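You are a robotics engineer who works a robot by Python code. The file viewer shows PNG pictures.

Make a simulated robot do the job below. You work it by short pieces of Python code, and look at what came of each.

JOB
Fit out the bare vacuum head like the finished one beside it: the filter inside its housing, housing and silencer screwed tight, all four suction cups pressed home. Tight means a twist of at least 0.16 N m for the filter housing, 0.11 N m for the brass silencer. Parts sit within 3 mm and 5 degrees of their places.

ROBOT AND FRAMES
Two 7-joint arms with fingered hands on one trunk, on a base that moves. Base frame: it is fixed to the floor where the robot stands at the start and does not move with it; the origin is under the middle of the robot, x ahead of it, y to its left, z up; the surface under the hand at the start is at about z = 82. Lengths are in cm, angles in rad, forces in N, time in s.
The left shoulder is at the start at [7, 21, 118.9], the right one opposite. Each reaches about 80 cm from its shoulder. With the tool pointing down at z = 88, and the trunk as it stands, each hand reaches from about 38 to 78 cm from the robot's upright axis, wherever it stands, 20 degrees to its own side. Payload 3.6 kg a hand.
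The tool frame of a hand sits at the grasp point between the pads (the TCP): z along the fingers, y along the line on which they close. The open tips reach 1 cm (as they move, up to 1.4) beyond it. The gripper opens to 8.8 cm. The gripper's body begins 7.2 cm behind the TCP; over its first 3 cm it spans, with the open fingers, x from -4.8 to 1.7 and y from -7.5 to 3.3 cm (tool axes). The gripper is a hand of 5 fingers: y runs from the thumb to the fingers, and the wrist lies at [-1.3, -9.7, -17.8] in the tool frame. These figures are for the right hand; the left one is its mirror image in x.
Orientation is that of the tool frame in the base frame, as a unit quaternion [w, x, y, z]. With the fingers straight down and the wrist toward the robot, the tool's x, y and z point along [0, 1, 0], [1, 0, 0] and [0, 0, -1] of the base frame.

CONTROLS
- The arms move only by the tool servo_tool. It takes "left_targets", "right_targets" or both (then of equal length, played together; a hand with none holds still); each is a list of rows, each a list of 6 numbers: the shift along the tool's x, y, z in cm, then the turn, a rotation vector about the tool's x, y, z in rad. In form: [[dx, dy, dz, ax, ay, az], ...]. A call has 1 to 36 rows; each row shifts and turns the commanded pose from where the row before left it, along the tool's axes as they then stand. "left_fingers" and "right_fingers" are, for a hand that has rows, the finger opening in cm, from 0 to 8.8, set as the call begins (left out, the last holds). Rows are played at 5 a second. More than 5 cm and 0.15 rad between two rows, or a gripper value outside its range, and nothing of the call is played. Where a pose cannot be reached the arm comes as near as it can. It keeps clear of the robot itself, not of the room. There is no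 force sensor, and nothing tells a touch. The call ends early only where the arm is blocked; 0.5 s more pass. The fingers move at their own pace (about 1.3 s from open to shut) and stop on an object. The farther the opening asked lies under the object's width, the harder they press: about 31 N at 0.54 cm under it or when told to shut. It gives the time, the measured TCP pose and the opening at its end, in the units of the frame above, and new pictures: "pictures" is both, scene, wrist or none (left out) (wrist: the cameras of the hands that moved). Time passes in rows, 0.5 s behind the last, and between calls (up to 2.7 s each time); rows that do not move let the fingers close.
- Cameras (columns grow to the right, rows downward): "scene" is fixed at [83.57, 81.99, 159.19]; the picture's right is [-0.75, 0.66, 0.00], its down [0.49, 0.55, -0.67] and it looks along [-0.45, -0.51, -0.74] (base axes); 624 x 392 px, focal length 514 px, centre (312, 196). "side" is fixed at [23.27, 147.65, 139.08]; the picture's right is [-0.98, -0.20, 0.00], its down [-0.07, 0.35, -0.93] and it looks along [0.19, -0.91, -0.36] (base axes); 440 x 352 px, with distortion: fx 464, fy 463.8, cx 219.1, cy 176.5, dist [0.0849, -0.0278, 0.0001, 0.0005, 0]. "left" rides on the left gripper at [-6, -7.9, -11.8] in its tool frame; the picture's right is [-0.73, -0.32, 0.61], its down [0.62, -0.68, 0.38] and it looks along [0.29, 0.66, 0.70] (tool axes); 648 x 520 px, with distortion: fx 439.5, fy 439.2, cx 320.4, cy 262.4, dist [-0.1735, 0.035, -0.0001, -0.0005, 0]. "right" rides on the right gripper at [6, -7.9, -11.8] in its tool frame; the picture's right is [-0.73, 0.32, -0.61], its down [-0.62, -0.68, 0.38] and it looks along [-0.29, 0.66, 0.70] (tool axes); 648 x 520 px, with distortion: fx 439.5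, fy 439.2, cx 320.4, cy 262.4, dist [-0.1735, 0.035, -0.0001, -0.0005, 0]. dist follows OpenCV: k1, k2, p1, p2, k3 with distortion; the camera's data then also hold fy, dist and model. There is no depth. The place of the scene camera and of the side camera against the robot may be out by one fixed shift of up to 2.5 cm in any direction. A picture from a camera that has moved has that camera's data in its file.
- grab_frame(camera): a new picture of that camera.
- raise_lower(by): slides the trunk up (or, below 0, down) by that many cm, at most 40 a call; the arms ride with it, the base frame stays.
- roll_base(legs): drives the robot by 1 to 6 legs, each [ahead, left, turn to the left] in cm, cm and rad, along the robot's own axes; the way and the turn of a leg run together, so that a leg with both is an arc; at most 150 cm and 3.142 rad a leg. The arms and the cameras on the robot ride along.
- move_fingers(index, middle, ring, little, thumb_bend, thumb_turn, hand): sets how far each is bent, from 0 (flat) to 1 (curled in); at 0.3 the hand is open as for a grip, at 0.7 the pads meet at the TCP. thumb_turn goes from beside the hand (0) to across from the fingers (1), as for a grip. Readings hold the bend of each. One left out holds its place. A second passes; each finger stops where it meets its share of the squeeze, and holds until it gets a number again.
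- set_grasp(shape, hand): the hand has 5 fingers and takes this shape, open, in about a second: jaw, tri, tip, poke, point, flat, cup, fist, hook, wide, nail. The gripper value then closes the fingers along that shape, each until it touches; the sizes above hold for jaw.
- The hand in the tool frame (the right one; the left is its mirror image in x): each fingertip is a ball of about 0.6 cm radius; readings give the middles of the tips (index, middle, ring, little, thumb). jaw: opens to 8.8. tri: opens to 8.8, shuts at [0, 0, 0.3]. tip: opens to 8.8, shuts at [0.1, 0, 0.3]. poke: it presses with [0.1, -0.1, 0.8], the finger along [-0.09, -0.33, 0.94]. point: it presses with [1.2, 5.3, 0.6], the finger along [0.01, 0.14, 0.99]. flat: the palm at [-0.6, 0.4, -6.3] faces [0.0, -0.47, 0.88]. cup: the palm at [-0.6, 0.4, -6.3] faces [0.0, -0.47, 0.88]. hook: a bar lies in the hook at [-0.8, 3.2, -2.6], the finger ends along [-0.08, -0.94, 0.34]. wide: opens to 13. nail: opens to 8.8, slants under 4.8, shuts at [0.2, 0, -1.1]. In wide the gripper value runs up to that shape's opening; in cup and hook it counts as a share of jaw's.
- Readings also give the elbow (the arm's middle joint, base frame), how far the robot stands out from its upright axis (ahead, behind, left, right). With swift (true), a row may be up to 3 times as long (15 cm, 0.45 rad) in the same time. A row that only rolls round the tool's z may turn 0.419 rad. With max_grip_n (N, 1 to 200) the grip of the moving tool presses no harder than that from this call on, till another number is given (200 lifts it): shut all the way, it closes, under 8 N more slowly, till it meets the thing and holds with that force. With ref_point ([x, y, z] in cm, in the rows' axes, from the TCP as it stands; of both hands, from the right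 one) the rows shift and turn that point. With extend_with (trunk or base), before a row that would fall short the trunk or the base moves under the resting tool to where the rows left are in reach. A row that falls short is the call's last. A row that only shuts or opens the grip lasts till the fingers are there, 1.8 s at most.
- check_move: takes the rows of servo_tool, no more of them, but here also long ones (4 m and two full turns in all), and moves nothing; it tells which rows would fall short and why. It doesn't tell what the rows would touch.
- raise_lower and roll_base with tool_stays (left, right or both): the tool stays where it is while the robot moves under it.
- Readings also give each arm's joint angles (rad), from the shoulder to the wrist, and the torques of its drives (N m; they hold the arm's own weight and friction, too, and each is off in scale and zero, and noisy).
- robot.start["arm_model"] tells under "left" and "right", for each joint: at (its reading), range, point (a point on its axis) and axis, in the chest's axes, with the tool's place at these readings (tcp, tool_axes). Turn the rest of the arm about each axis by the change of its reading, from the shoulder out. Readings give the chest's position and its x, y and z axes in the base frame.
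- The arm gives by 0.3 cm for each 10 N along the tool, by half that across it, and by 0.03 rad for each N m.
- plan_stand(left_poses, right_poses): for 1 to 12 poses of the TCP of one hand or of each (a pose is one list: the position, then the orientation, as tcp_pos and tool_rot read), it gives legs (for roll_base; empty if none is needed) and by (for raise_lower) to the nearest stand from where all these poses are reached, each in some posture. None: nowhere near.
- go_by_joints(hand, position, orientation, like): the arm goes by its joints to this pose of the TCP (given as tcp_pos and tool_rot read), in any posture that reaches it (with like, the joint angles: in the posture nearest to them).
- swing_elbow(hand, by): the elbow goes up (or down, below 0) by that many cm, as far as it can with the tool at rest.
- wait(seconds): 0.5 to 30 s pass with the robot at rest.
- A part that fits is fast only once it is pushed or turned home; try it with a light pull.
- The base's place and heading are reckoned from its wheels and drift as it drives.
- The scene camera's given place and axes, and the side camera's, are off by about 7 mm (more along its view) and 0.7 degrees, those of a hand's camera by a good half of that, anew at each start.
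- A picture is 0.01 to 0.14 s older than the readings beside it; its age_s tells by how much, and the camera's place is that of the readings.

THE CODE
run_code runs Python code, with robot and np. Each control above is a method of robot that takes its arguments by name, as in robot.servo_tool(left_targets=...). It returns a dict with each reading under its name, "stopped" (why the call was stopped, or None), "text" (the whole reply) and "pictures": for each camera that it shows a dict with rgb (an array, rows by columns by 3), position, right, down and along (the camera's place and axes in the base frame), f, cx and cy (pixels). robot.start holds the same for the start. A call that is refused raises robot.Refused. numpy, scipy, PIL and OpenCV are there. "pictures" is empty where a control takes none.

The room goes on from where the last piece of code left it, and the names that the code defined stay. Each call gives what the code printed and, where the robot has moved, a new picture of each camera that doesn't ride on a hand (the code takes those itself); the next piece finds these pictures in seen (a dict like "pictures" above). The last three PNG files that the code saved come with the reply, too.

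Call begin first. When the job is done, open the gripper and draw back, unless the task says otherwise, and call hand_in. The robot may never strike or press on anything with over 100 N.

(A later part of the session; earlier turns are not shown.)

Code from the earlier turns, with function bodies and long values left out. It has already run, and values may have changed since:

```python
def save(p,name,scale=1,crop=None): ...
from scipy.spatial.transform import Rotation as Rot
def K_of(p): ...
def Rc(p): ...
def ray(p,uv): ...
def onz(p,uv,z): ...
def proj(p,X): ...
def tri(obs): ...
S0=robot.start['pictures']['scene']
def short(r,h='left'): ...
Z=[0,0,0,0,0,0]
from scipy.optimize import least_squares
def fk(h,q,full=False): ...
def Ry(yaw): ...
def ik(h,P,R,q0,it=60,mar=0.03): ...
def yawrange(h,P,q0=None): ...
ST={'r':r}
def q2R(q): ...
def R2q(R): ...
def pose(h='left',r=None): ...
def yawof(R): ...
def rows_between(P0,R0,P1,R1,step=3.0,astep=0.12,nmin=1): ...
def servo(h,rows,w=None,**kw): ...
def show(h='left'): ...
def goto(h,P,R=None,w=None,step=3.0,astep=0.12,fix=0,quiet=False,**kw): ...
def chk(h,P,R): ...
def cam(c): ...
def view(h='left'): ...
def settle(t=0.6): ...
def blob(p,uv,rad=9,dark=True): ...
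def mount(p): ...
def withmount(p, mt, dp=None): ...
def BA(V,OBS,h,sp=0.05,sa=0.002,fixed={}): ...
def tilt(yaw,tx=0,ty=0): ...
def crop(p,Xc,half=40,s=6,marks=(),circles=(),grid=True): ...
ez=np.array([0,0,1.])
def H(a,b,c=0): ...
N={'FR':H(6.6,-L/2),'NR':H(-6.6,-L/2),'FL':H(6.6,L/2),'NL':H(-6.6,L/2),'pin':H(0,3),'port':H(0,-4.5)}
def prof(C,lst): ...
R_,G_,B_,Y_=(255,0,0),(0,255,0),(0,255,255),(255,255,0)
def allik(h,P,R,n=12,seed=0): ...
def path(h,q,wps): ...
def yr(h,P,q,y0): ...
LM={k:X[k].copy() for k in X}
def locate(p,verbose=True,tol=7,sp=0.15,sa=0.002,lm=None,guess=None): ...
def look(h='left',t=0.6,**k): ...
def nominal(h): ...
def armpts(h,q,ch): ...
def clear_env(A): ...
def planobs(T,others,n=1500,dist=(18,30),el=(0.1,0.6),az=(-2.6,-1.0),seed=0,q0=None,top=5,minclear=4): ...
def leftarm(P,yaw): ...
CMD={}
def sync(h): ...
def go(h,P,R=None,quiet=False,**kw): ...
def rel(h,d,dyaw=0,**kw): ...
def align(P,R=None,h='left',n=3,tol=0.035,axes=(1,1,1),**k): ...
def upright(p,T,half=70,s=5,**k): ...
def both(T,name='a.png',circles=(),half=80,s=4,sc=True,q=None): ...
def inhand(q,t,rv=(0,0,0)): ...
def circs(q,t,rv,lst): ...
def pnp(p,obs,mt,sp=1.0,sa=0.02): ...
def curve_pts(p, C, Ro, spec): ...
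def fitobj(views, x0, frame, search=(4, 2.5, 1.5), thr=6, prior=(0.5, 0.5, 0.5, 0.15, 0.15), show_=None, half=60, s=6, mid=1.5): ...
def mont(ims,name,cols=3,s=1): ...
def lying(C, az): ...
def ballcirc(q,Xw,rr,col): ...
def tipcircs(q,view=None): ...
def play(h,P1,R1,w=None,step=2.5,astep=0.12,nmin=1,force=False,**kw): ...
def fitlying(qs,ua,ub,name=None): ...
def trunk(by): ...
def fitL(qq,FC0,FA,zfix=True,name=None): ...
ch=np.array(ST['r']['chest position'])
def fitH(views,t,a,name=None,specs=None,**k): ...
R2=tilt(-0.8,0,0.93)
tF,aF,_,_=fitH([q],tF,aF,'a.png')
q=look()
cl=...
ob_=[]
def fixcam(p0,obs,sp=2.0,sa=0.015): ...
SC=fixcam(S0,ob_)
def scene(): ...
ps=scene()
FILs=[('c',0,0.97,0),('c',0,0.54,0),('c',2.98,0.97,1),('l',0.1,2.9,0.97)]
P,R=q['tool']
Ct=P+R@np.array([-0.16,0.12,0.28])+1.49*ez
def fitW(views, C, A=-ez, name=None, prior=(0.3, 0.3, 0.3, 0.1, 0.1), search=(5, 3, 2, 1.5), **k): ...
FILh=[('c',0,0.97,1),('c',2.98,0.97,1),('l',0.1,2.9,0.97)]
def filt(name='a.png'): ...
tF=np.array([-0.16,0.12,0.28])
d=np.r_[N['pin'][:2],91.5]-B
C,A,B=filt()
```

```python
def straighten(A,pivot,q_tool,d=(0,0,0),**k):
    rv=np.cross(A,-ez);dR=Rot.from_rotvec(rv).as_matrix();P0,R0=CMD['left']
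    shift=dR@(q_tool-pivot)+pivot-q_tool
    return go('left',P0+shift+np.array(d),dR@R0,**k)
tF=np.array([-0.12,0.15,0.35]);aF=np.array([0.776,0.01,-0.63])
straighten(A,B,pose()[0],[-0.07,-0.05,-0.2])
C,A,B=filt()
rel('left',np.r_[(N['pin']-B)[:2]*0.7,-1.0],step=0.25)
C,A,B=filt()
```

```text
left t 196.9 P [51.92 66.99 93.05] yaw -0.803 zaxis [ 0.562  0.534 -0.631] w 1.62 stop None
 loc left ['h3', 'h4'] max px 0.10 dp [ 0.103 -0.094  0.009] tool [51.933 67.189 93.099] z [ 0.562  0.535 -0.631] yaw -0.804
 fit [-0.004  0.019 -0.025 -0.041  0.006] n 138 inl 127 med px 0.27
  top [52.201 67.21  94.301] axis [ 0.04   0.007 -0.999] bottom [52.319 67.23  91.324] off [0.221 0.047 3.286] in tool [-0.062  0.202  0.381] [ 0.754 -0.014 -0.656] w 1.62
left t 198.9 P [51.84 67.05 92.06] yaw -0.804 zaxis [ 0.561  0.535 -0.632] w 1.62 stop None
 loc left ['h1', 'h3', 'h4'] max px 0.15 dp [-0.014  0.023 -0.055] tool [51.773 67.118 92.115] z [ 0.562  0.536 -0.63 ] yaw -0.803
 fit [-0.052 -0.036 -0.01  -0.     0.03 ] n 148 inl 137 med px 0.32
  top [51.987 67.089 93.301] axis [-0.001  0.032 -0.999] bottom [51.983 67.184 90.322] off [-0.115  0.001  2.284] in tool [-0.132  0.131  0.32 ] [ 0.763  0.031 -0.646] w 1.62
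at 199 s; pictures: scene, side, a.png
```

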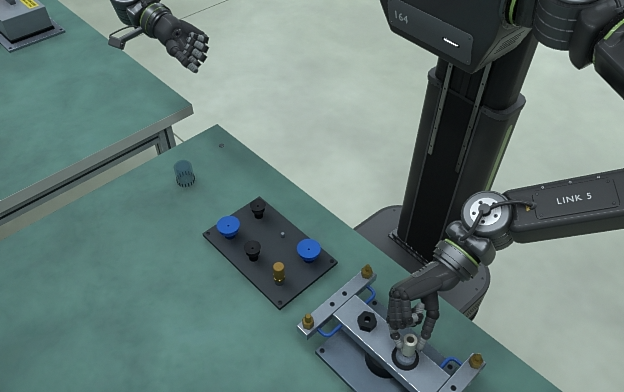

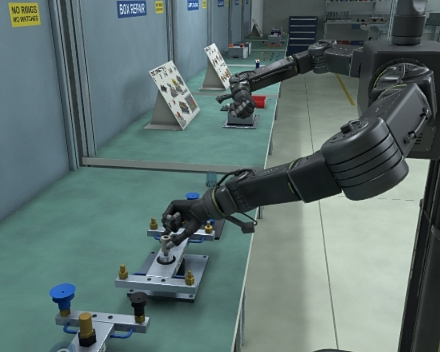

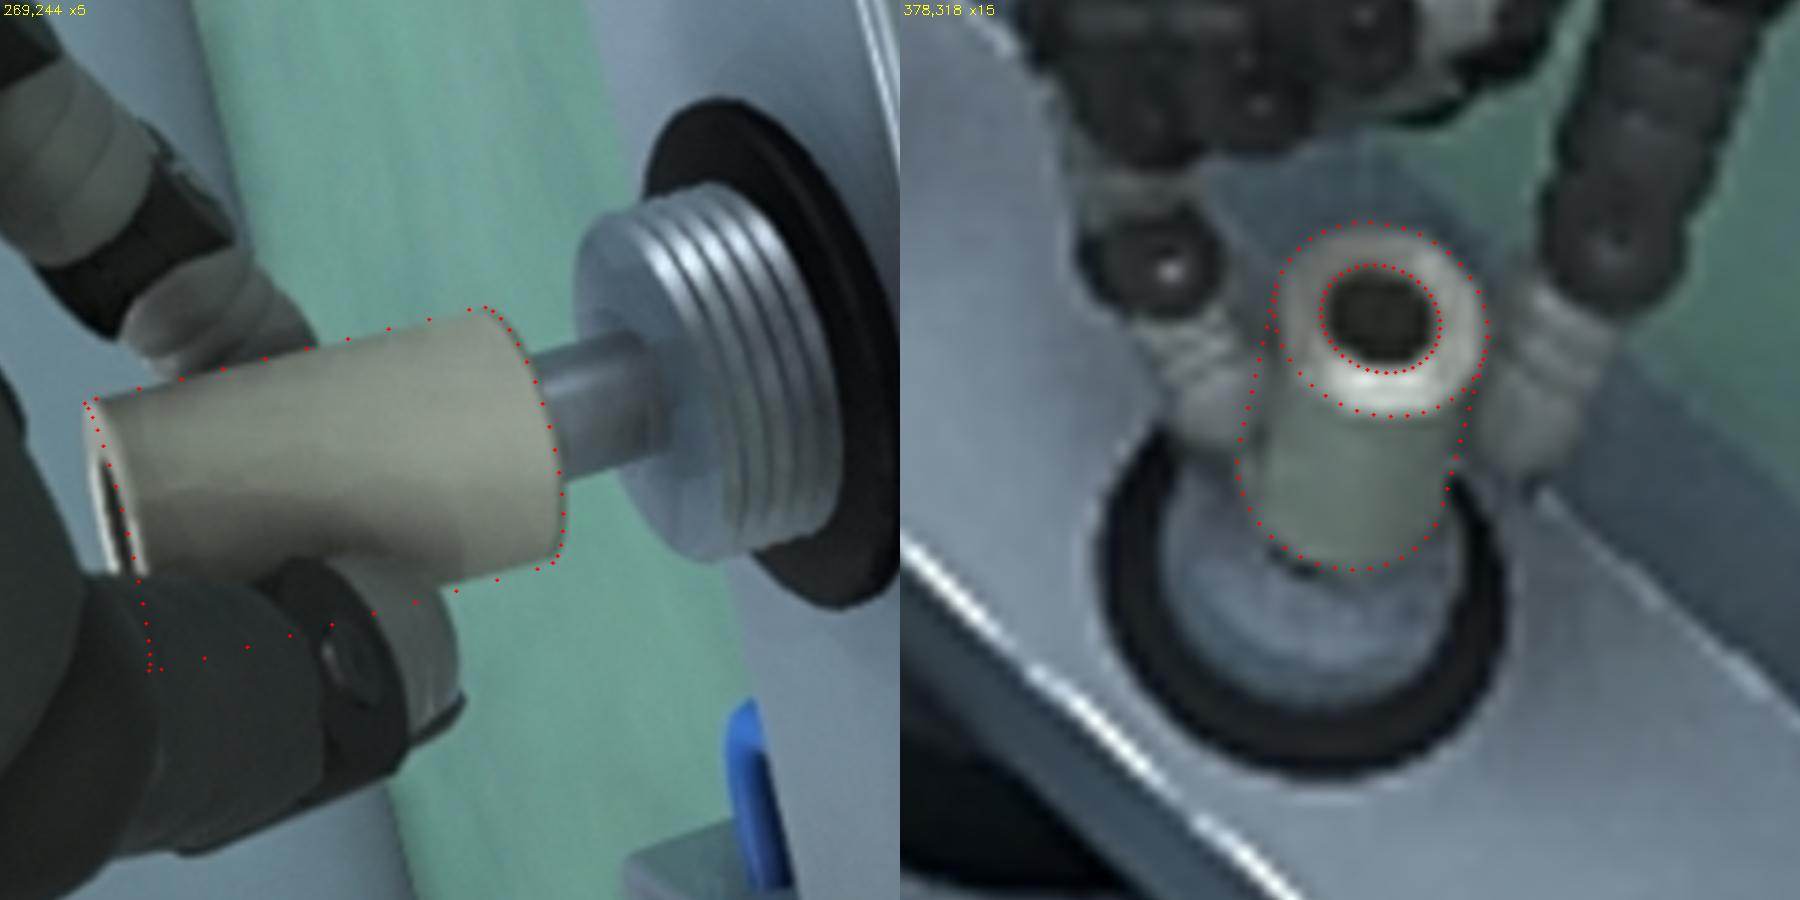

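```python
rel('left',[0.1,0,-1.35],step=0.25)
C,A,B=filt('b.png')
servo('left',[Z]*2,w=2.4);servo('left',[Z]*2,w=4)
rel('left',[-1.5,-1.4,2.5],step=1)
q=look();ps=scene()
C,A=fitW([(q,FILs),(ps,FILs)],N['pin']+4*ez,-ez,'a.png',half=90,s=5,mid=2.5);print(C-N['pin'],A)
```

```text
left t 201.2 P [51.85 66.95 90.79] yaw -0.800 zaxis [ 0.561  0.537 -0.63 ] w 1.62 stop None
 loc left ['h1', 'h3'] max px 0.05 dp [-0.024  0.046  0.055] tool [51.921 67.021 90.797] z [ 0.562  0.536 -0.63 ] yaw -0.803
 fit [ 0.033 -0.205  0.085 -0.125  0.034] n 131 inl 114 med px 0.21
  top [51.966 67.077 91.889] axis [ 0.123  0.036 -0.992] bottom [52.333 67.184 88.934] off [0.236 0.001 0.896] in tool [-0.148  0.077  0.43 ] [ 0.699 -0.053 -0.713] w 1.66
left t 205.6 P [50.43 65.39 93.26] yaw -0.802 zaxis [ 0.562  0.536 -0.63 ] w 3.95 stop None
 loc left ['h1', 'h2', 'h3'] max px 0.09 dp [-0.077 -0.106 -0.091] tool [50.474 65.598 93.28 ] z [ 0.561  0.537 -0.63 ] yaw -0.802
 fit [-0.064  0.011 -0.157  0.005  0.004] n 208 inl 191 med px 0.24
[ 0.011 -0.064  4.157] [-0.005  0.004 -1.   ]
at 206 s; pictures: scene, side, b.png, a.png
```

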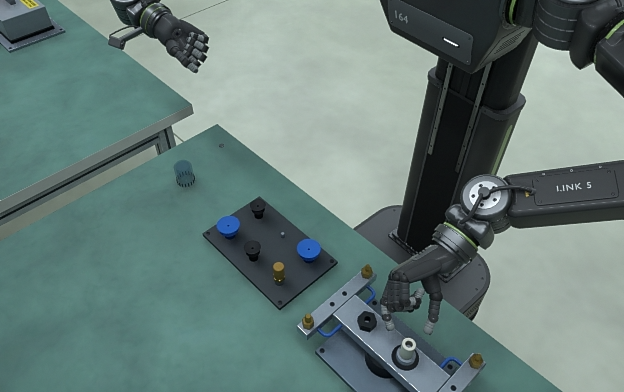

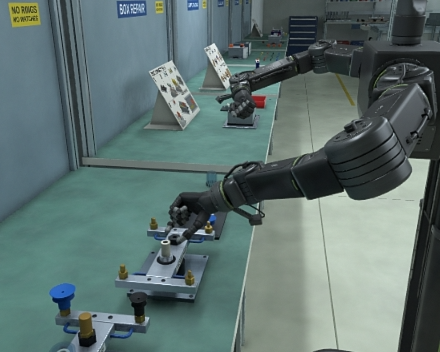

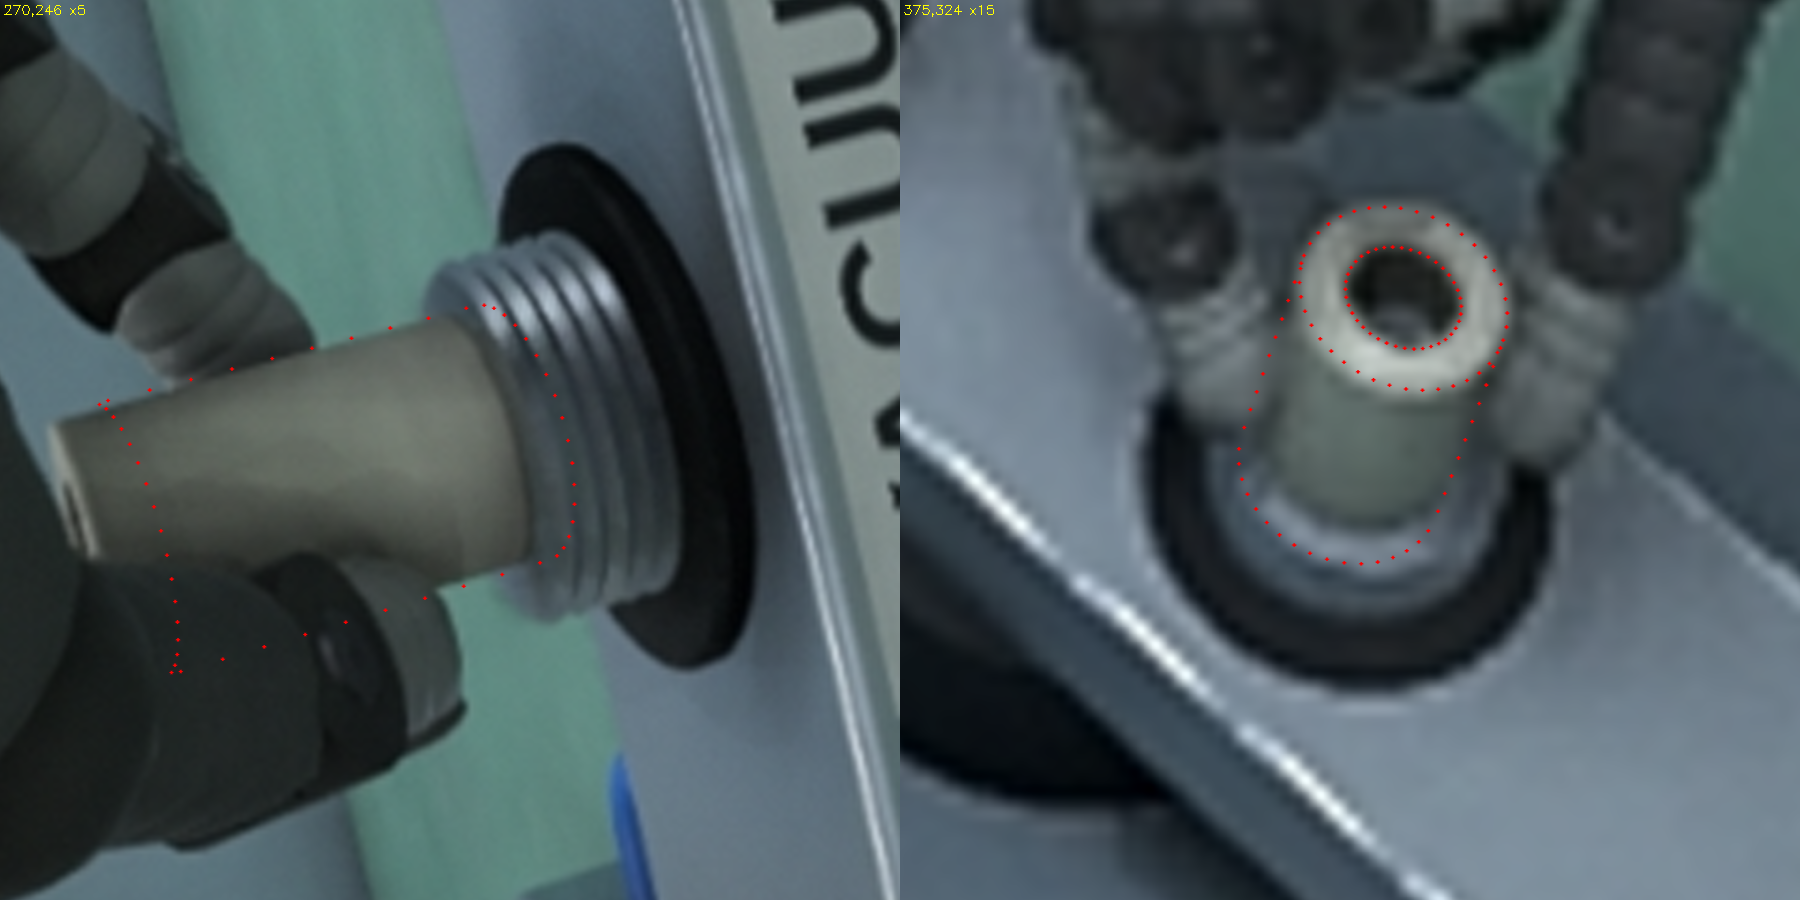

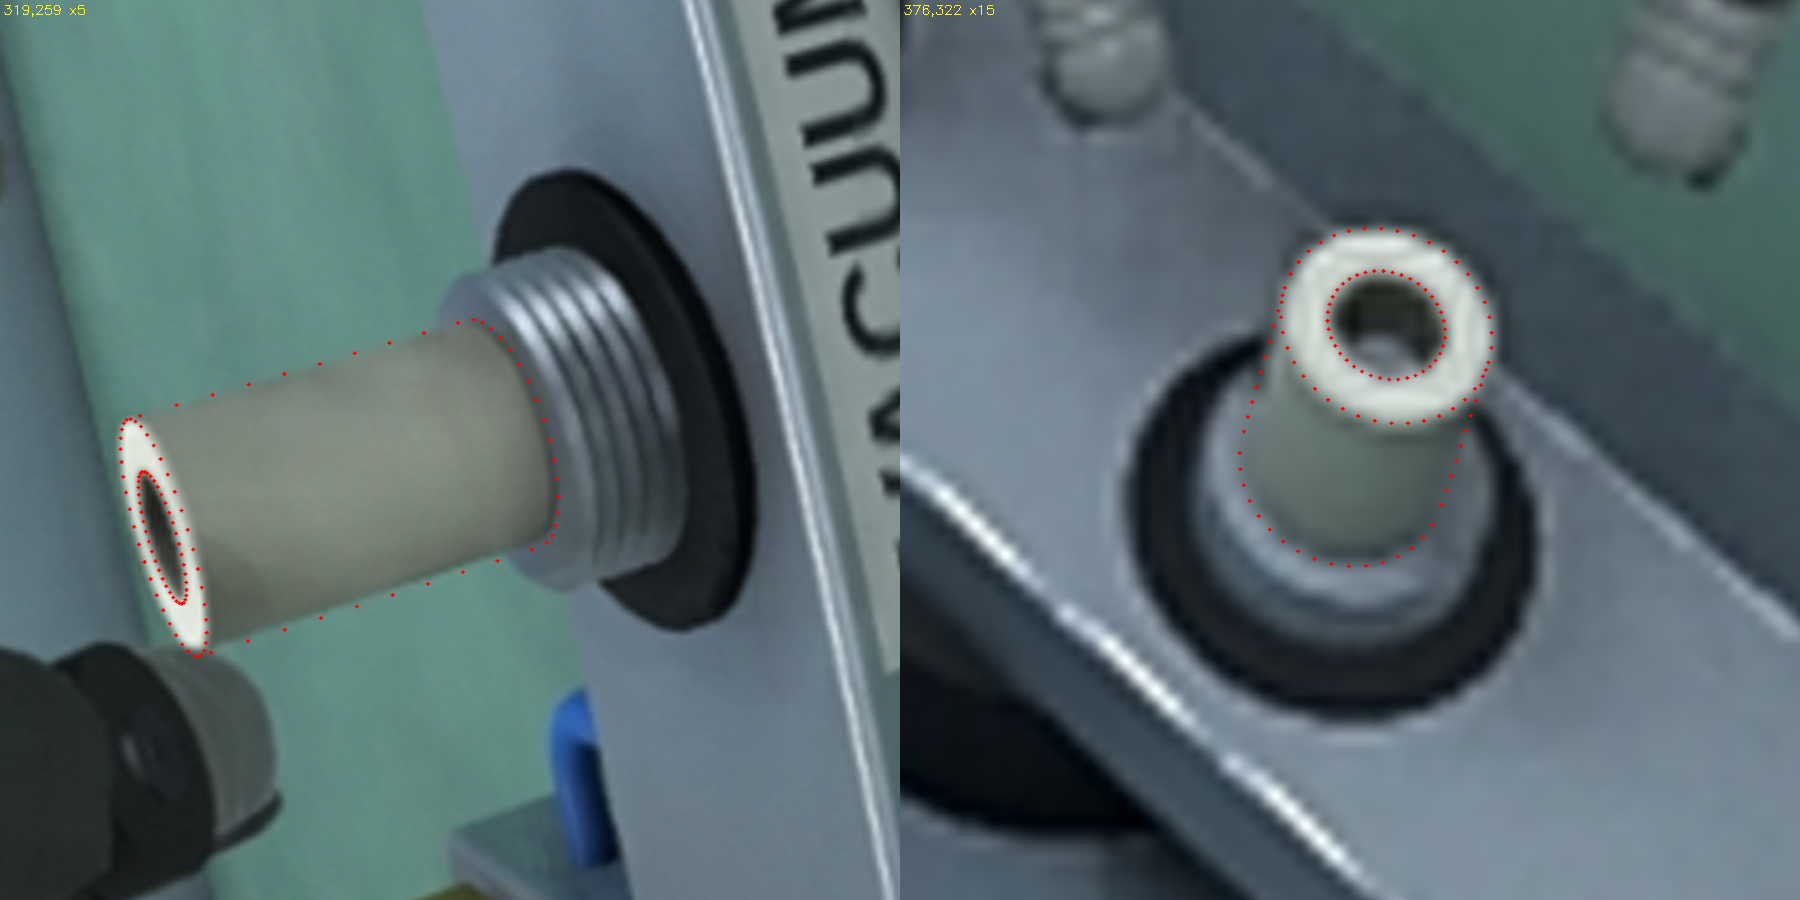

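```python
rel('left',[0,0,6],step=2)
go('left',[52,88,99],tilt(-0.5,0,0.93));f1=look()
go('left',[54,99,99],tilt(-0.4,0,0.8));f2=look()
go('left',[52,86,100],tilt(0.3,0,0.4));f3=look()
save(f1,'a.png',2);save(f2,'b.png',2);save(f3,'c.png',2)
```

```text
left t 207.4 P [50.19 65.63 99.43] yaw -0.801 zaxis [ 0.56   0.535 -0.633] w 3.95 stop None
left t 209.9 P [51.86 87.86 98.8 ] yaw -0.499 zaxis [ 0.38   0.703 -0.601] w 3.95 stop None
 loc left [] max px 0.00 dp [0. 0. 0.] tool [51.866 88.024 98.765] z [ 0.38   0.704 -0.6  ] yaw -0.499
left t 212.1 P [53.92 99.07 98.99] yaw -0.402 zaxis [ 0.277  0.658 -0.7  ] w 3.95 stop None
 loc left [] max px 0.00 dp [0. 0. 0.] tool [53.857 99.178 98.928] z [ 0.277  0.659 -0.699] yaw -0.401
left t 214.6 P [51.85 85.89 99.98] yaw 0.302 zaxis [-0.12   0.373 -0.92 ] w 3.96 stop None
 loc left [] max px 0.00 dp [0. 0. 0.] tool [51.824 85.832 99.949] z [-0.119  0.371 -0.921] yaw 0.300
at 215 s; pictures: scene, side, a.png, b.png, c.png
```

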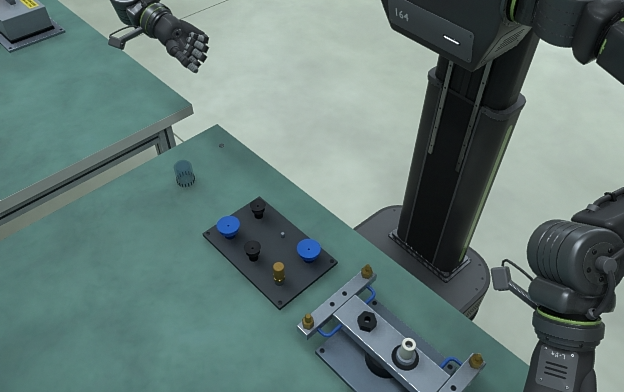

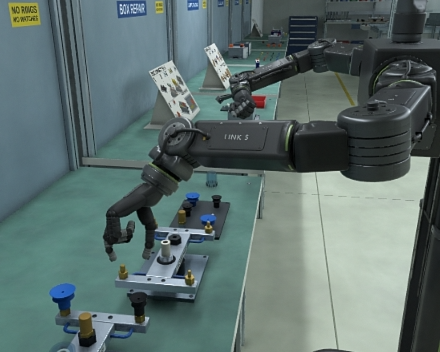

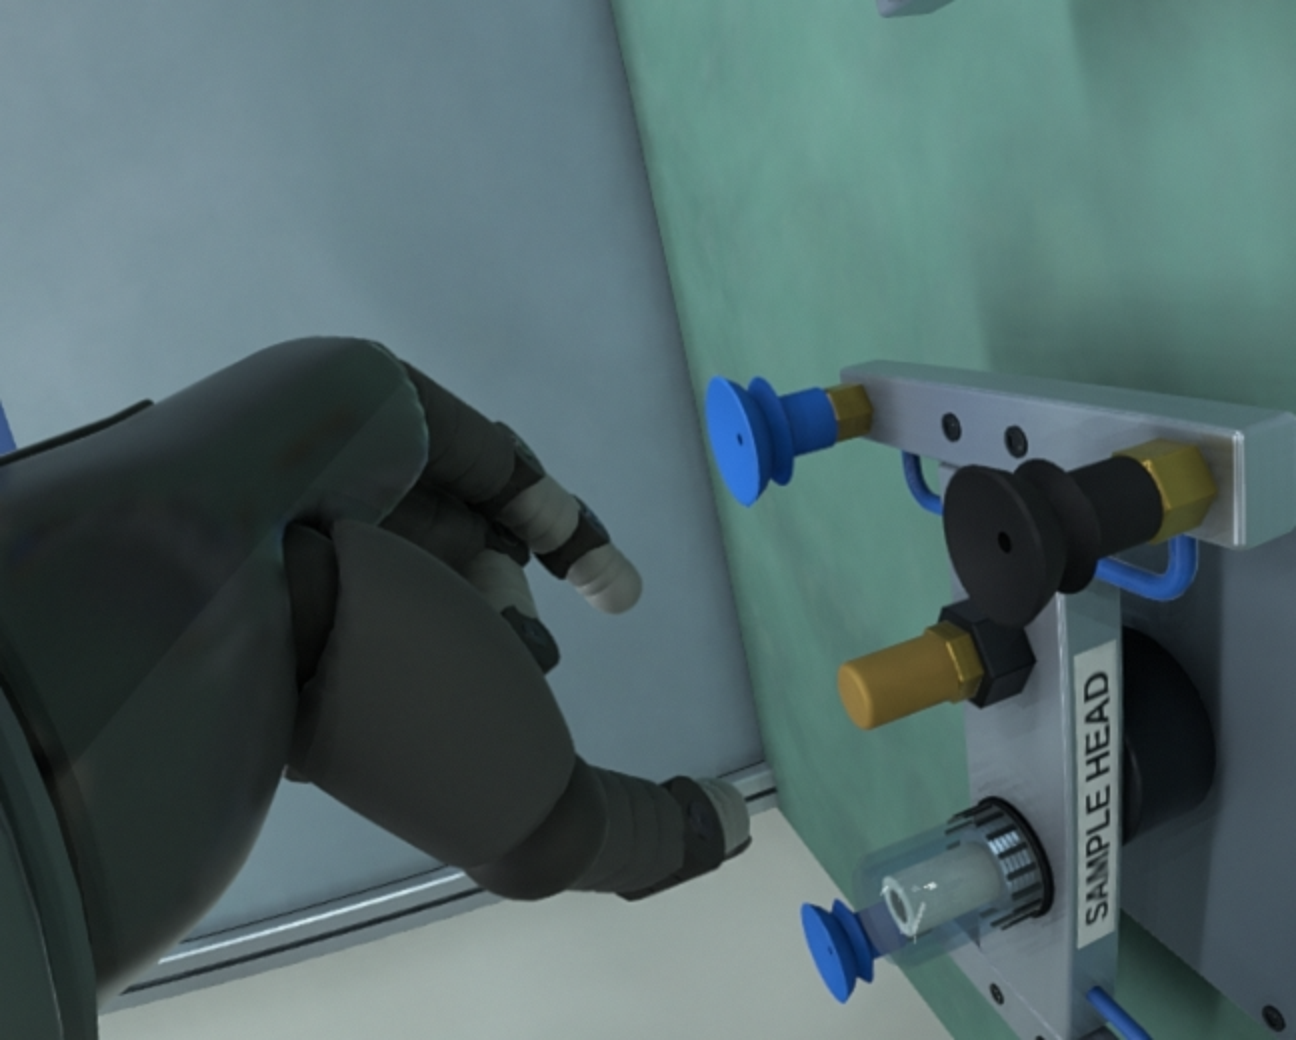

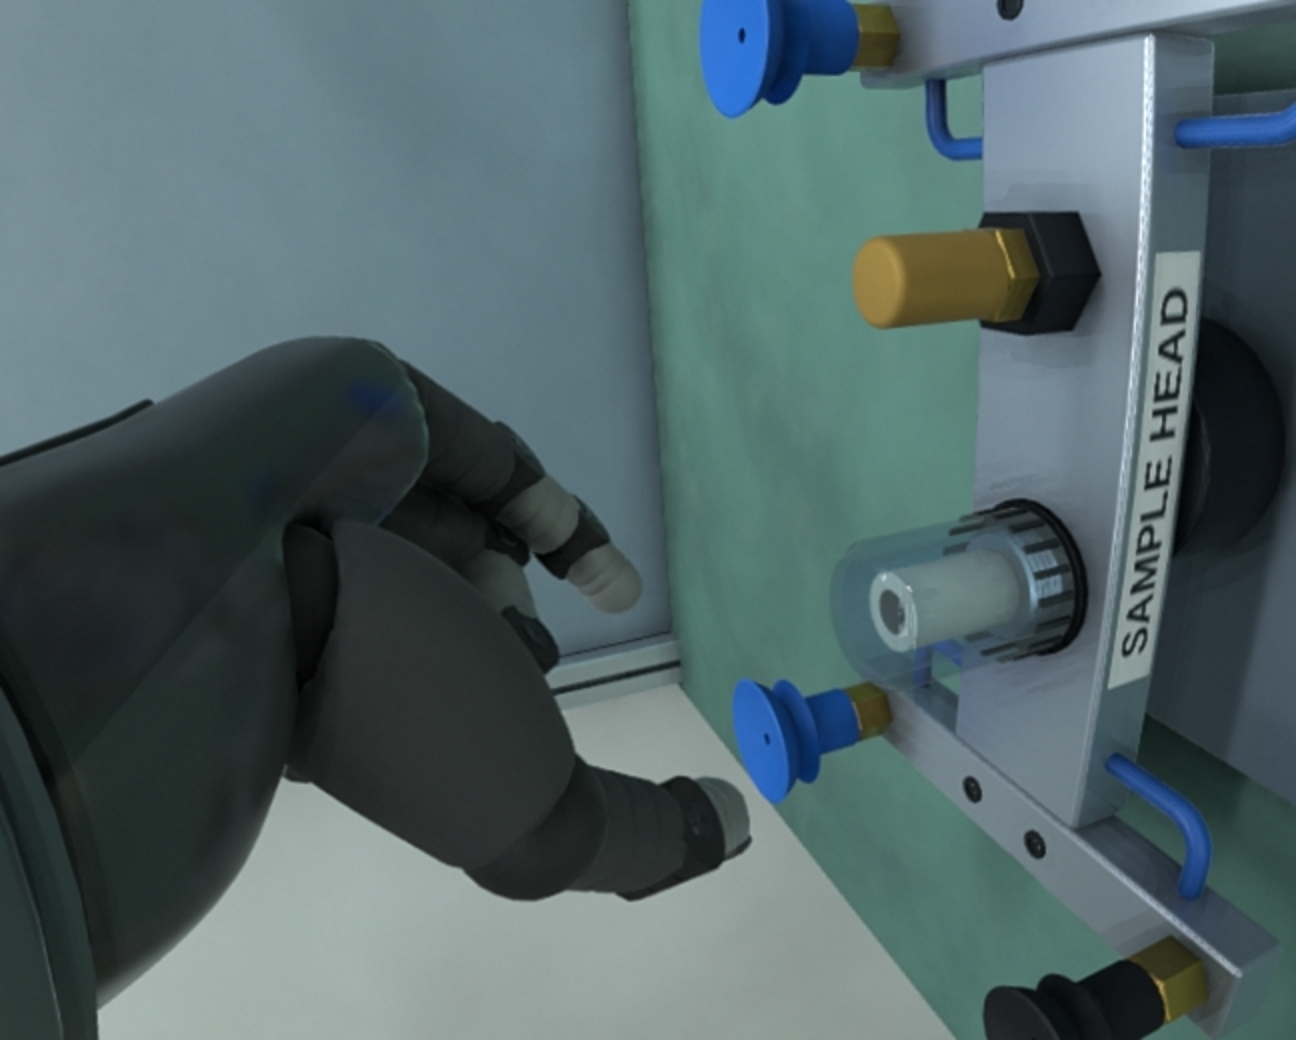

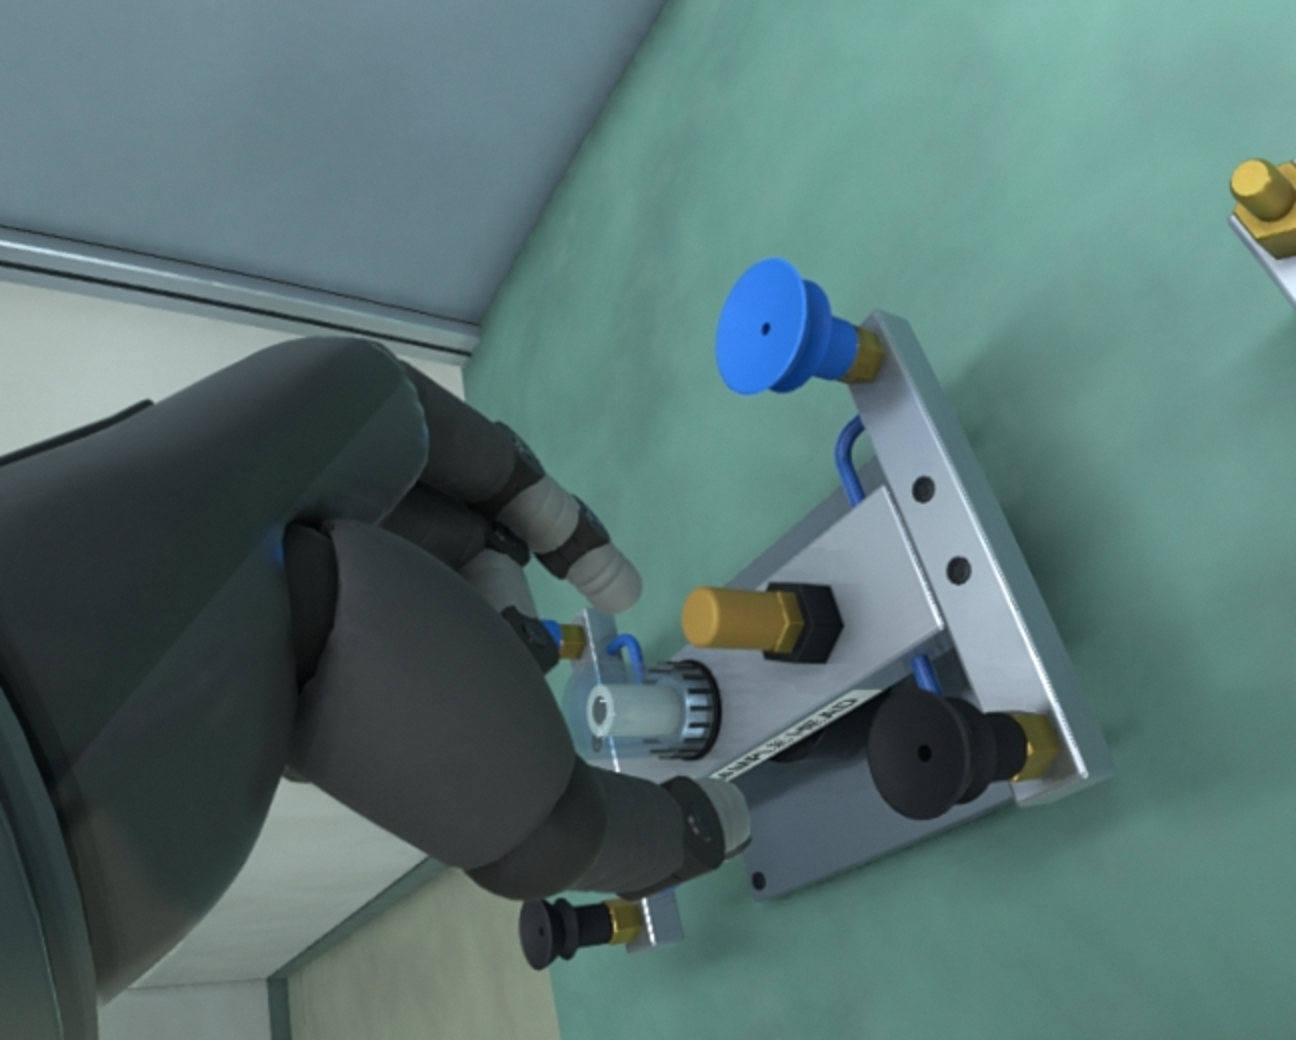

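```python
def T3(lst,rad=7):
    o=[]
    for p,uv in lst:
        uv=np.array(uv)/2-0.25;b=blob(p,uv,rad) if rad else None;o.append((p,b if b is not None else uv))
    return tri(o)
print('blue',T3([(f1,(740,439)),(f2,(742,35)),(f3,(766,329))],5))
print('black',T3([(f1,(1005,542)),(f3,(924,752))],8))
print('h1',T3([(f1,(951,427)),(f3,(923,488))],11));print('h2',T3([(f1,(1016,441)),(f3,(959,570))],11))
print('sil',T3([(f1,(854,695)),(f2,(878,281)),(f3,(699,617))],0))
print('fil',T3([(f1,(899,905)),(f2,(891,609)),(f3,(600,710))],0))
go('left',[52,62,106],-0.3)
go('right',[40,-14,110])
ch=np.array(ST['r']['chest position']);print(ch)
for dz in (0,-6,-12):
    for yaw in(-0.3,-0.7,-1.1):
        print(dz,yaw,[(dy,ik('left',np.array([54.7,10.3,86])-ch-[0,dy,dz],Ry(yaw),[0.9,0.2,-1.3,1.3,0.5,-1.1,0.6],100,0.1)[1]) for dy in(0,-6,-12,-18)])
```

```text
blue (array([63.778, 87.429, 92.237]), [array([ 0.6, -0.5]), array([-0.2, -0.2]), array([-0.8,  0.2])])
black (array([50.575, 86.712, 92.29 ]), [array([ 0.6, -1.1]), array([-1. ,  0.2])])
h1 (array([58.557, 87.143, 88.006]), [array([ 0.4, -0.8]), array([-0.8,  0.2])])
h2 (array([55.763, 86.995, 88.013]), [array([ 0.5, -0.9]), array([-0.9,  0.2])])
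sil (array([56.851, 93.041, 92.661]), [array([ 0.8, -0. ]), array([-0.6, -0.4]), array([-0.4,  0. ])])
fil (array([ 56.472, 100.491,  92.151]), [array([ 0.3, -0.5]), array([ 0.3, -0.1]), array([-0.6,  0.2])])
left t 217.7 P [ 51.81  61.88 105.83] yaw -0.301 zaxis [-0.007  0.002 -1.   ] w 3.96 stop None
Traceback (most recent call last):
  File "code40", line 13, in <module>
    go('right',[40,-14,110])
    ~~^^^^^^^^^^^^^^^^^^^^^^
  File "code17", line 12, in go
    r=play(h,np.array(P,float),R,**kw)
  File "code29", line 6, in play
    if not t.startswith('every'): raise RuntimeError(t[:400])
                                  ^^^^^^^^^^^^^^^^^^^^^^^^^^^
RuntimeError: right hand would fall short: row 1, 2, 3, 4, 5, 6, 7, 8, 9, 10, 11 (row 1: joint 6 at its end (1 is at the shoulder); short by 1.7 cm and 0.0 rad; no clear posture reaches the last pose from here; it does with the base 0.0 cm ahead and -20.0 to the left and the trunk moved by 15.0; with extend_with the robot looks for a place from which the rows are in reach)
right fingertips at the last pose, as
at 218 s; pictures: scene, side
```

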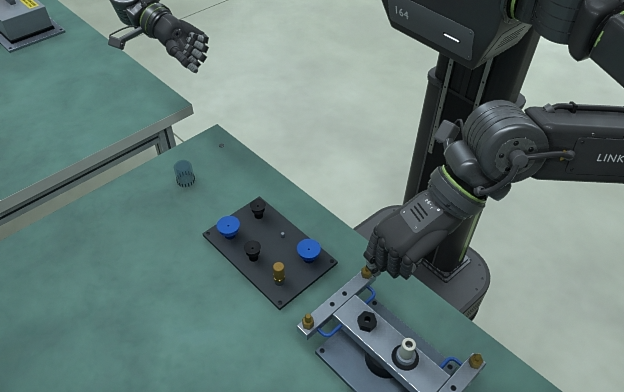

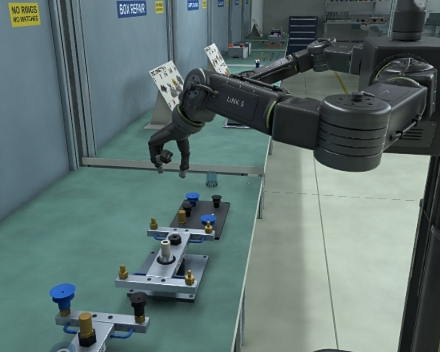

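```python
ch=np.array(ST['r']['chest position']);print(ch)
Pw=np.array([40,-8,112.]);qt,ok=ik('right',Pw-ch,Ry(-0.3),[1.2,1.0,-1.2,2.0,-1.2,1.0,-0.8],100,0.15);print(qt,ok)
ST['r']=robot.go_by_joints(hand='right',position=Pw.tolist(),orientation=R2q(Ry(-0.3)),like=qt.tolist());show('right');CMD['right']=(Pw,Ry(-0.3));print(ST['r']['right_joint angles'],ST['r']['right_elbow'])
for dz in (6,0,-6):
    for yaw in(-0.3,-0.7,-1.1):
        print(dz,yaw,[(dy,ik('left',np.array([54.7,10.3,86])-ch-[0,dy,dz],Ry(yaw),[0.9,0.2,-1.3,1.3,0.5,-1.1,0.6],100,0.1)[1]) for dy in(0,-6,-12,-18)])
```

```text
[  0.49  32.66 122.3 ]
[ 1.081  1.785 -0.86   2.286 -1.839  1.258 -2.239] True
right t 220.3 P [ 40.02  -7.9  112.2 ] yaw -0.299 zaxis [-0.002 -0.001 -1.   ] w 0.02 stop None
[1.752, 1.752, -1.504, 2.302, -1.92, 1.351, -2.269] [4.95, -18.91, 123.66]
6 -0.3 [(0, False), (-6, True), (-12, True), (-18, True)]
6 -0.7 [(0, False), (-6, True), (-12, True), (-18, True)]
6 -1.1 [(0, False), (-6, True), (-12, True), (-18, True)]
0 -0.3 [(0, False), (-6, True), (-12, True), (-18, True)]
0 -0.7 [(0, True), (-6, True), (-12, True), (-18, True)]
0 -1.1 [(0, False), (-6, True), (-12, True), (-18, True)]
-6 -0.3 [(0, False), (-6, True), (-12, True), (-18, True)]
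-6 -0.7 [(0, True), (-6, True), (-12, True), (-18, True)]
-6 -1.1 [(0, True), (-6, True), (-12, True), (-18, True)]
at 220 s; pictures: scene, side
```

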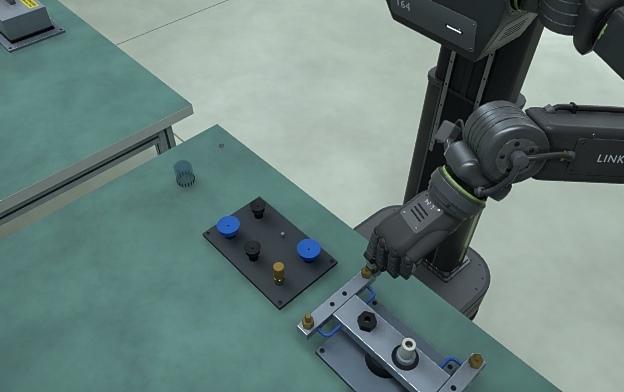

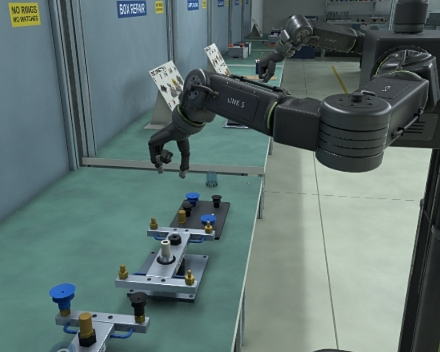

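```python
trunk(4)
def roll(a,l):
    old={h:pose(h)[0] for h in CMD}
    ST['r']=robot.roll_base(legs=[[a,l,0]]);settle(0.6);print(ST['r']['robot x, y, heading'],ST['r']['chest position'],ST['r']['stopped'])
    for h in CMD: sync(h)
roll(0,-9)
ST['r']=robot.set_grasp(shape='tri',hand='left')
GOFF={'left':np.zeros(6),'right':np.zeros(6)}
def look(h='left',t=0.6,**k):
    if t: settle(t)
    return locate(cam(h),guess=GOFF[h],**k)
dps=[]
for P,y in [((50,58,106),-0.5),((50,46,103),-0.5),((52,36,100),-0.7)]:
    go('left',P,y,w=6);q=look(sp=0.4,sa=0.004,tol=10);dps.append(q['dp']);print(q['dp'])
save(q,'a.png',2)
```

```text
[-0.05, 23.41, 0.002] [0.37, 23.63, 127.79] None
left t 226.0 P [ 50.13  57.91 106.08] yaw -0.498 zaxis [-0.002 -0.001 -1.   ] w 6.38 stop None
 loc left ['b1', 'b2', 'b3', 'bA', 'bB', 'h1', 'h2', 'kB'] max px 1.63 dp [ 0.01   0.062 -0.024] tool [ 50.07   57.898 106.057] z [-0.002 -0.001 -1.   ] yaw -0.497
[ 0.01   0.062 -0.024 -0.001 -0.     0.   ]
left t 228.1 P [ 49.9   45.75 103.06] yaw -0.496 zaxis [-0.003  0.001 -1.   ] w 6.21 stop None
 loc left ['b1', 'bA', 'bB', 'h1', 'h2', 'kA', 'kB'] max px 2.44 dp [-0.013  0.026  0.007] tool [ 49.957  45.883 102.936] z [-0.008 -0.005 -1.   ] yaw -0.498
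[-0.013  0.026  0.007 -0.004  0.006 -0.001]
left t 230.5 P [ 52.01  35.64 100.07] yaw -0.700 zaxis [ 0.001 -0.002 -1.   ] w 6.21 stop None
 loc left ['bA', 'kA', 'kB'] max px 0.09 dp [-0.05   0.111 -0.246] tool [52.008 35.793 99.955] z [-0.    -0.005 -1.   ] yaw -0.696
[-0.05   0.111 -0.246 -0.001  0.001  0.003]
at 231 s; pictures: scene, side, a.png
```

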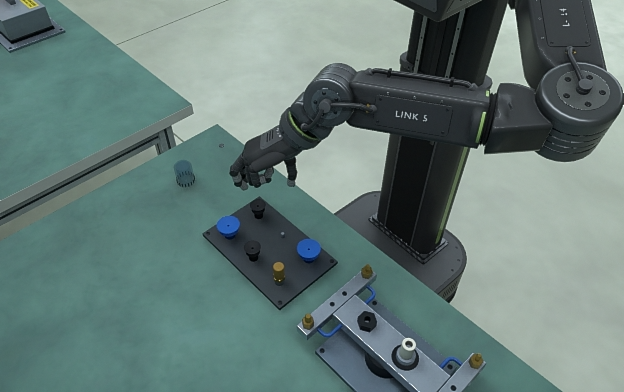

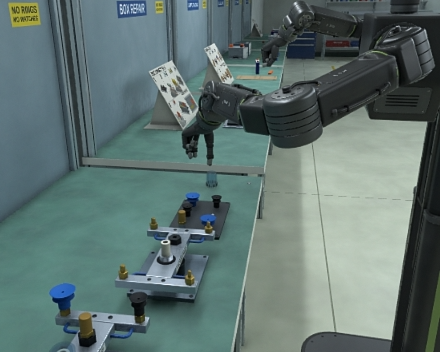

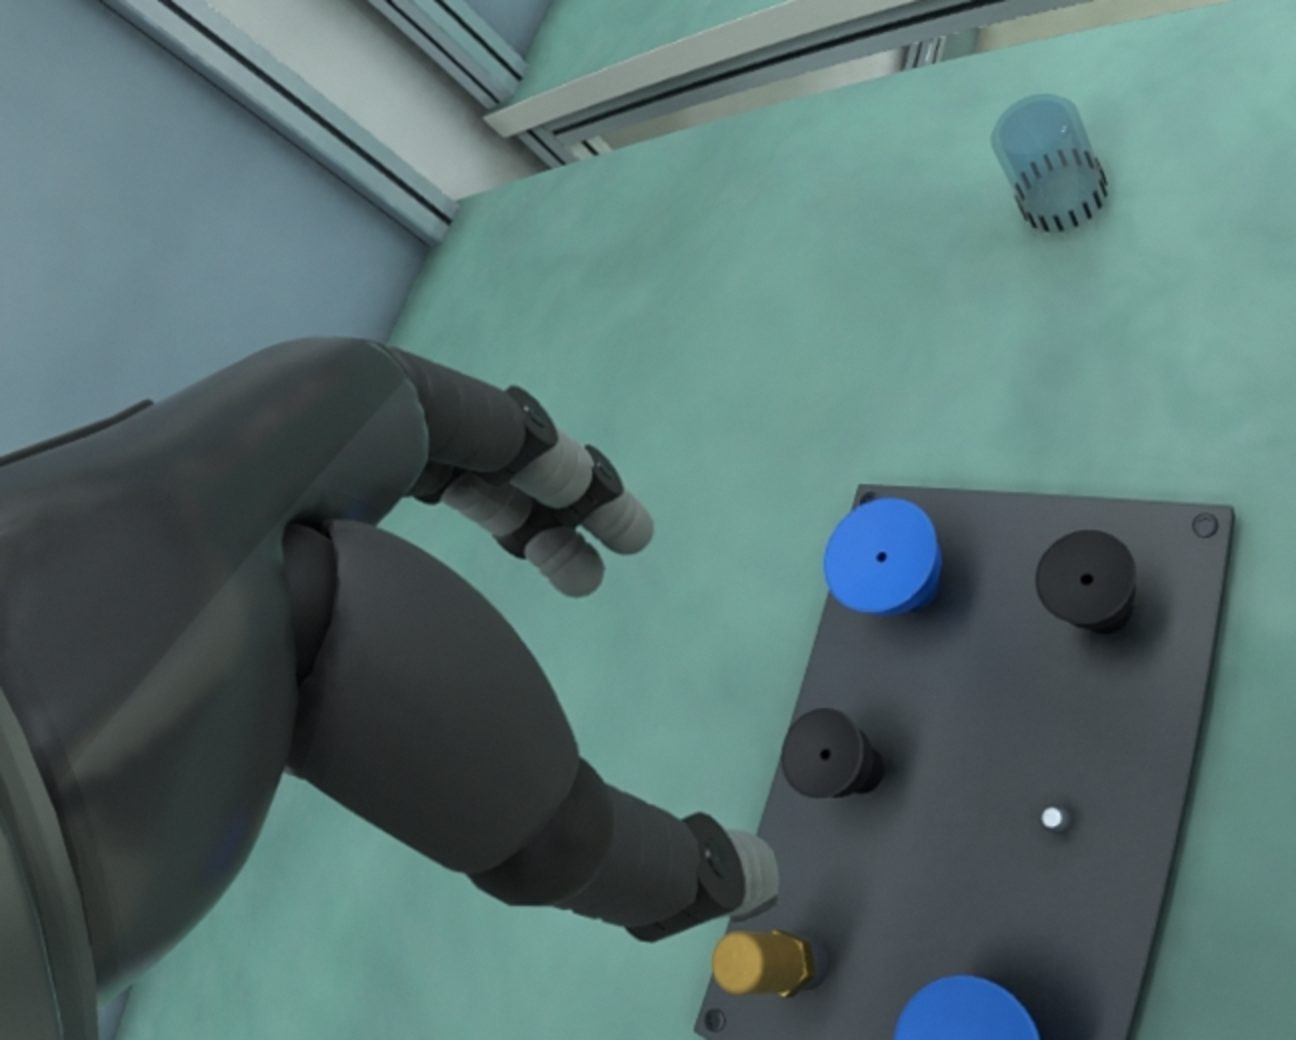

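```python
h0=q
go('left',[53,22,96],-0.7);h1=look()
go('left',[54.5,11,93],-0.7,w=5.2);h2=look();ps=scene()
Hc=onz(ps,(185.3,179.8),81.85);print(Hc,onz(h0,(531,97),82.2))
cc=[(np.r_[Hc[:2],81.85],1.85,R_),(np.r_[Hc[:2],86.7],1.7,G_)]
mont([crop(h0,Hc+2.5*ez,60,5,circles=cc),crop(h1,Hc+2.5*ez,75,4,circles=cc),crop(h2,Hc+2.5*ez,100,3,circles=cc),crop(ps,Hc+2.5*ez,20,15,circles=cc)],'a.png',2)
```

```text
left t 232.8 P [52.88 21.81 95.8 ] yaw -0.700 zaxis [ 0.  0. -1.] w 6.21 stop None
 loc left ['bA'] max px 0.02 dp [-0.055 -0.132 -0.065] tool [52.811 21.706 95.924] z [ 0.001 -0.003 -1.   ] yaw -0.700
left t 235.0 P [54.4  10.75 92.92] yaw -0.700 zaxis [ 0.  0. -1.] w 5.37 stop None
 loc left [] max px 0.00 dp [0. 0. 0.] tool [54.524 10.717 92.936] z [ 0.001 -0.002 -1.   ] yaw -0.701
[54.981  9.9   81.85 ] [55.007 10.157 82.2  ]
at 236 s; pictures: scene, side, a.png
```

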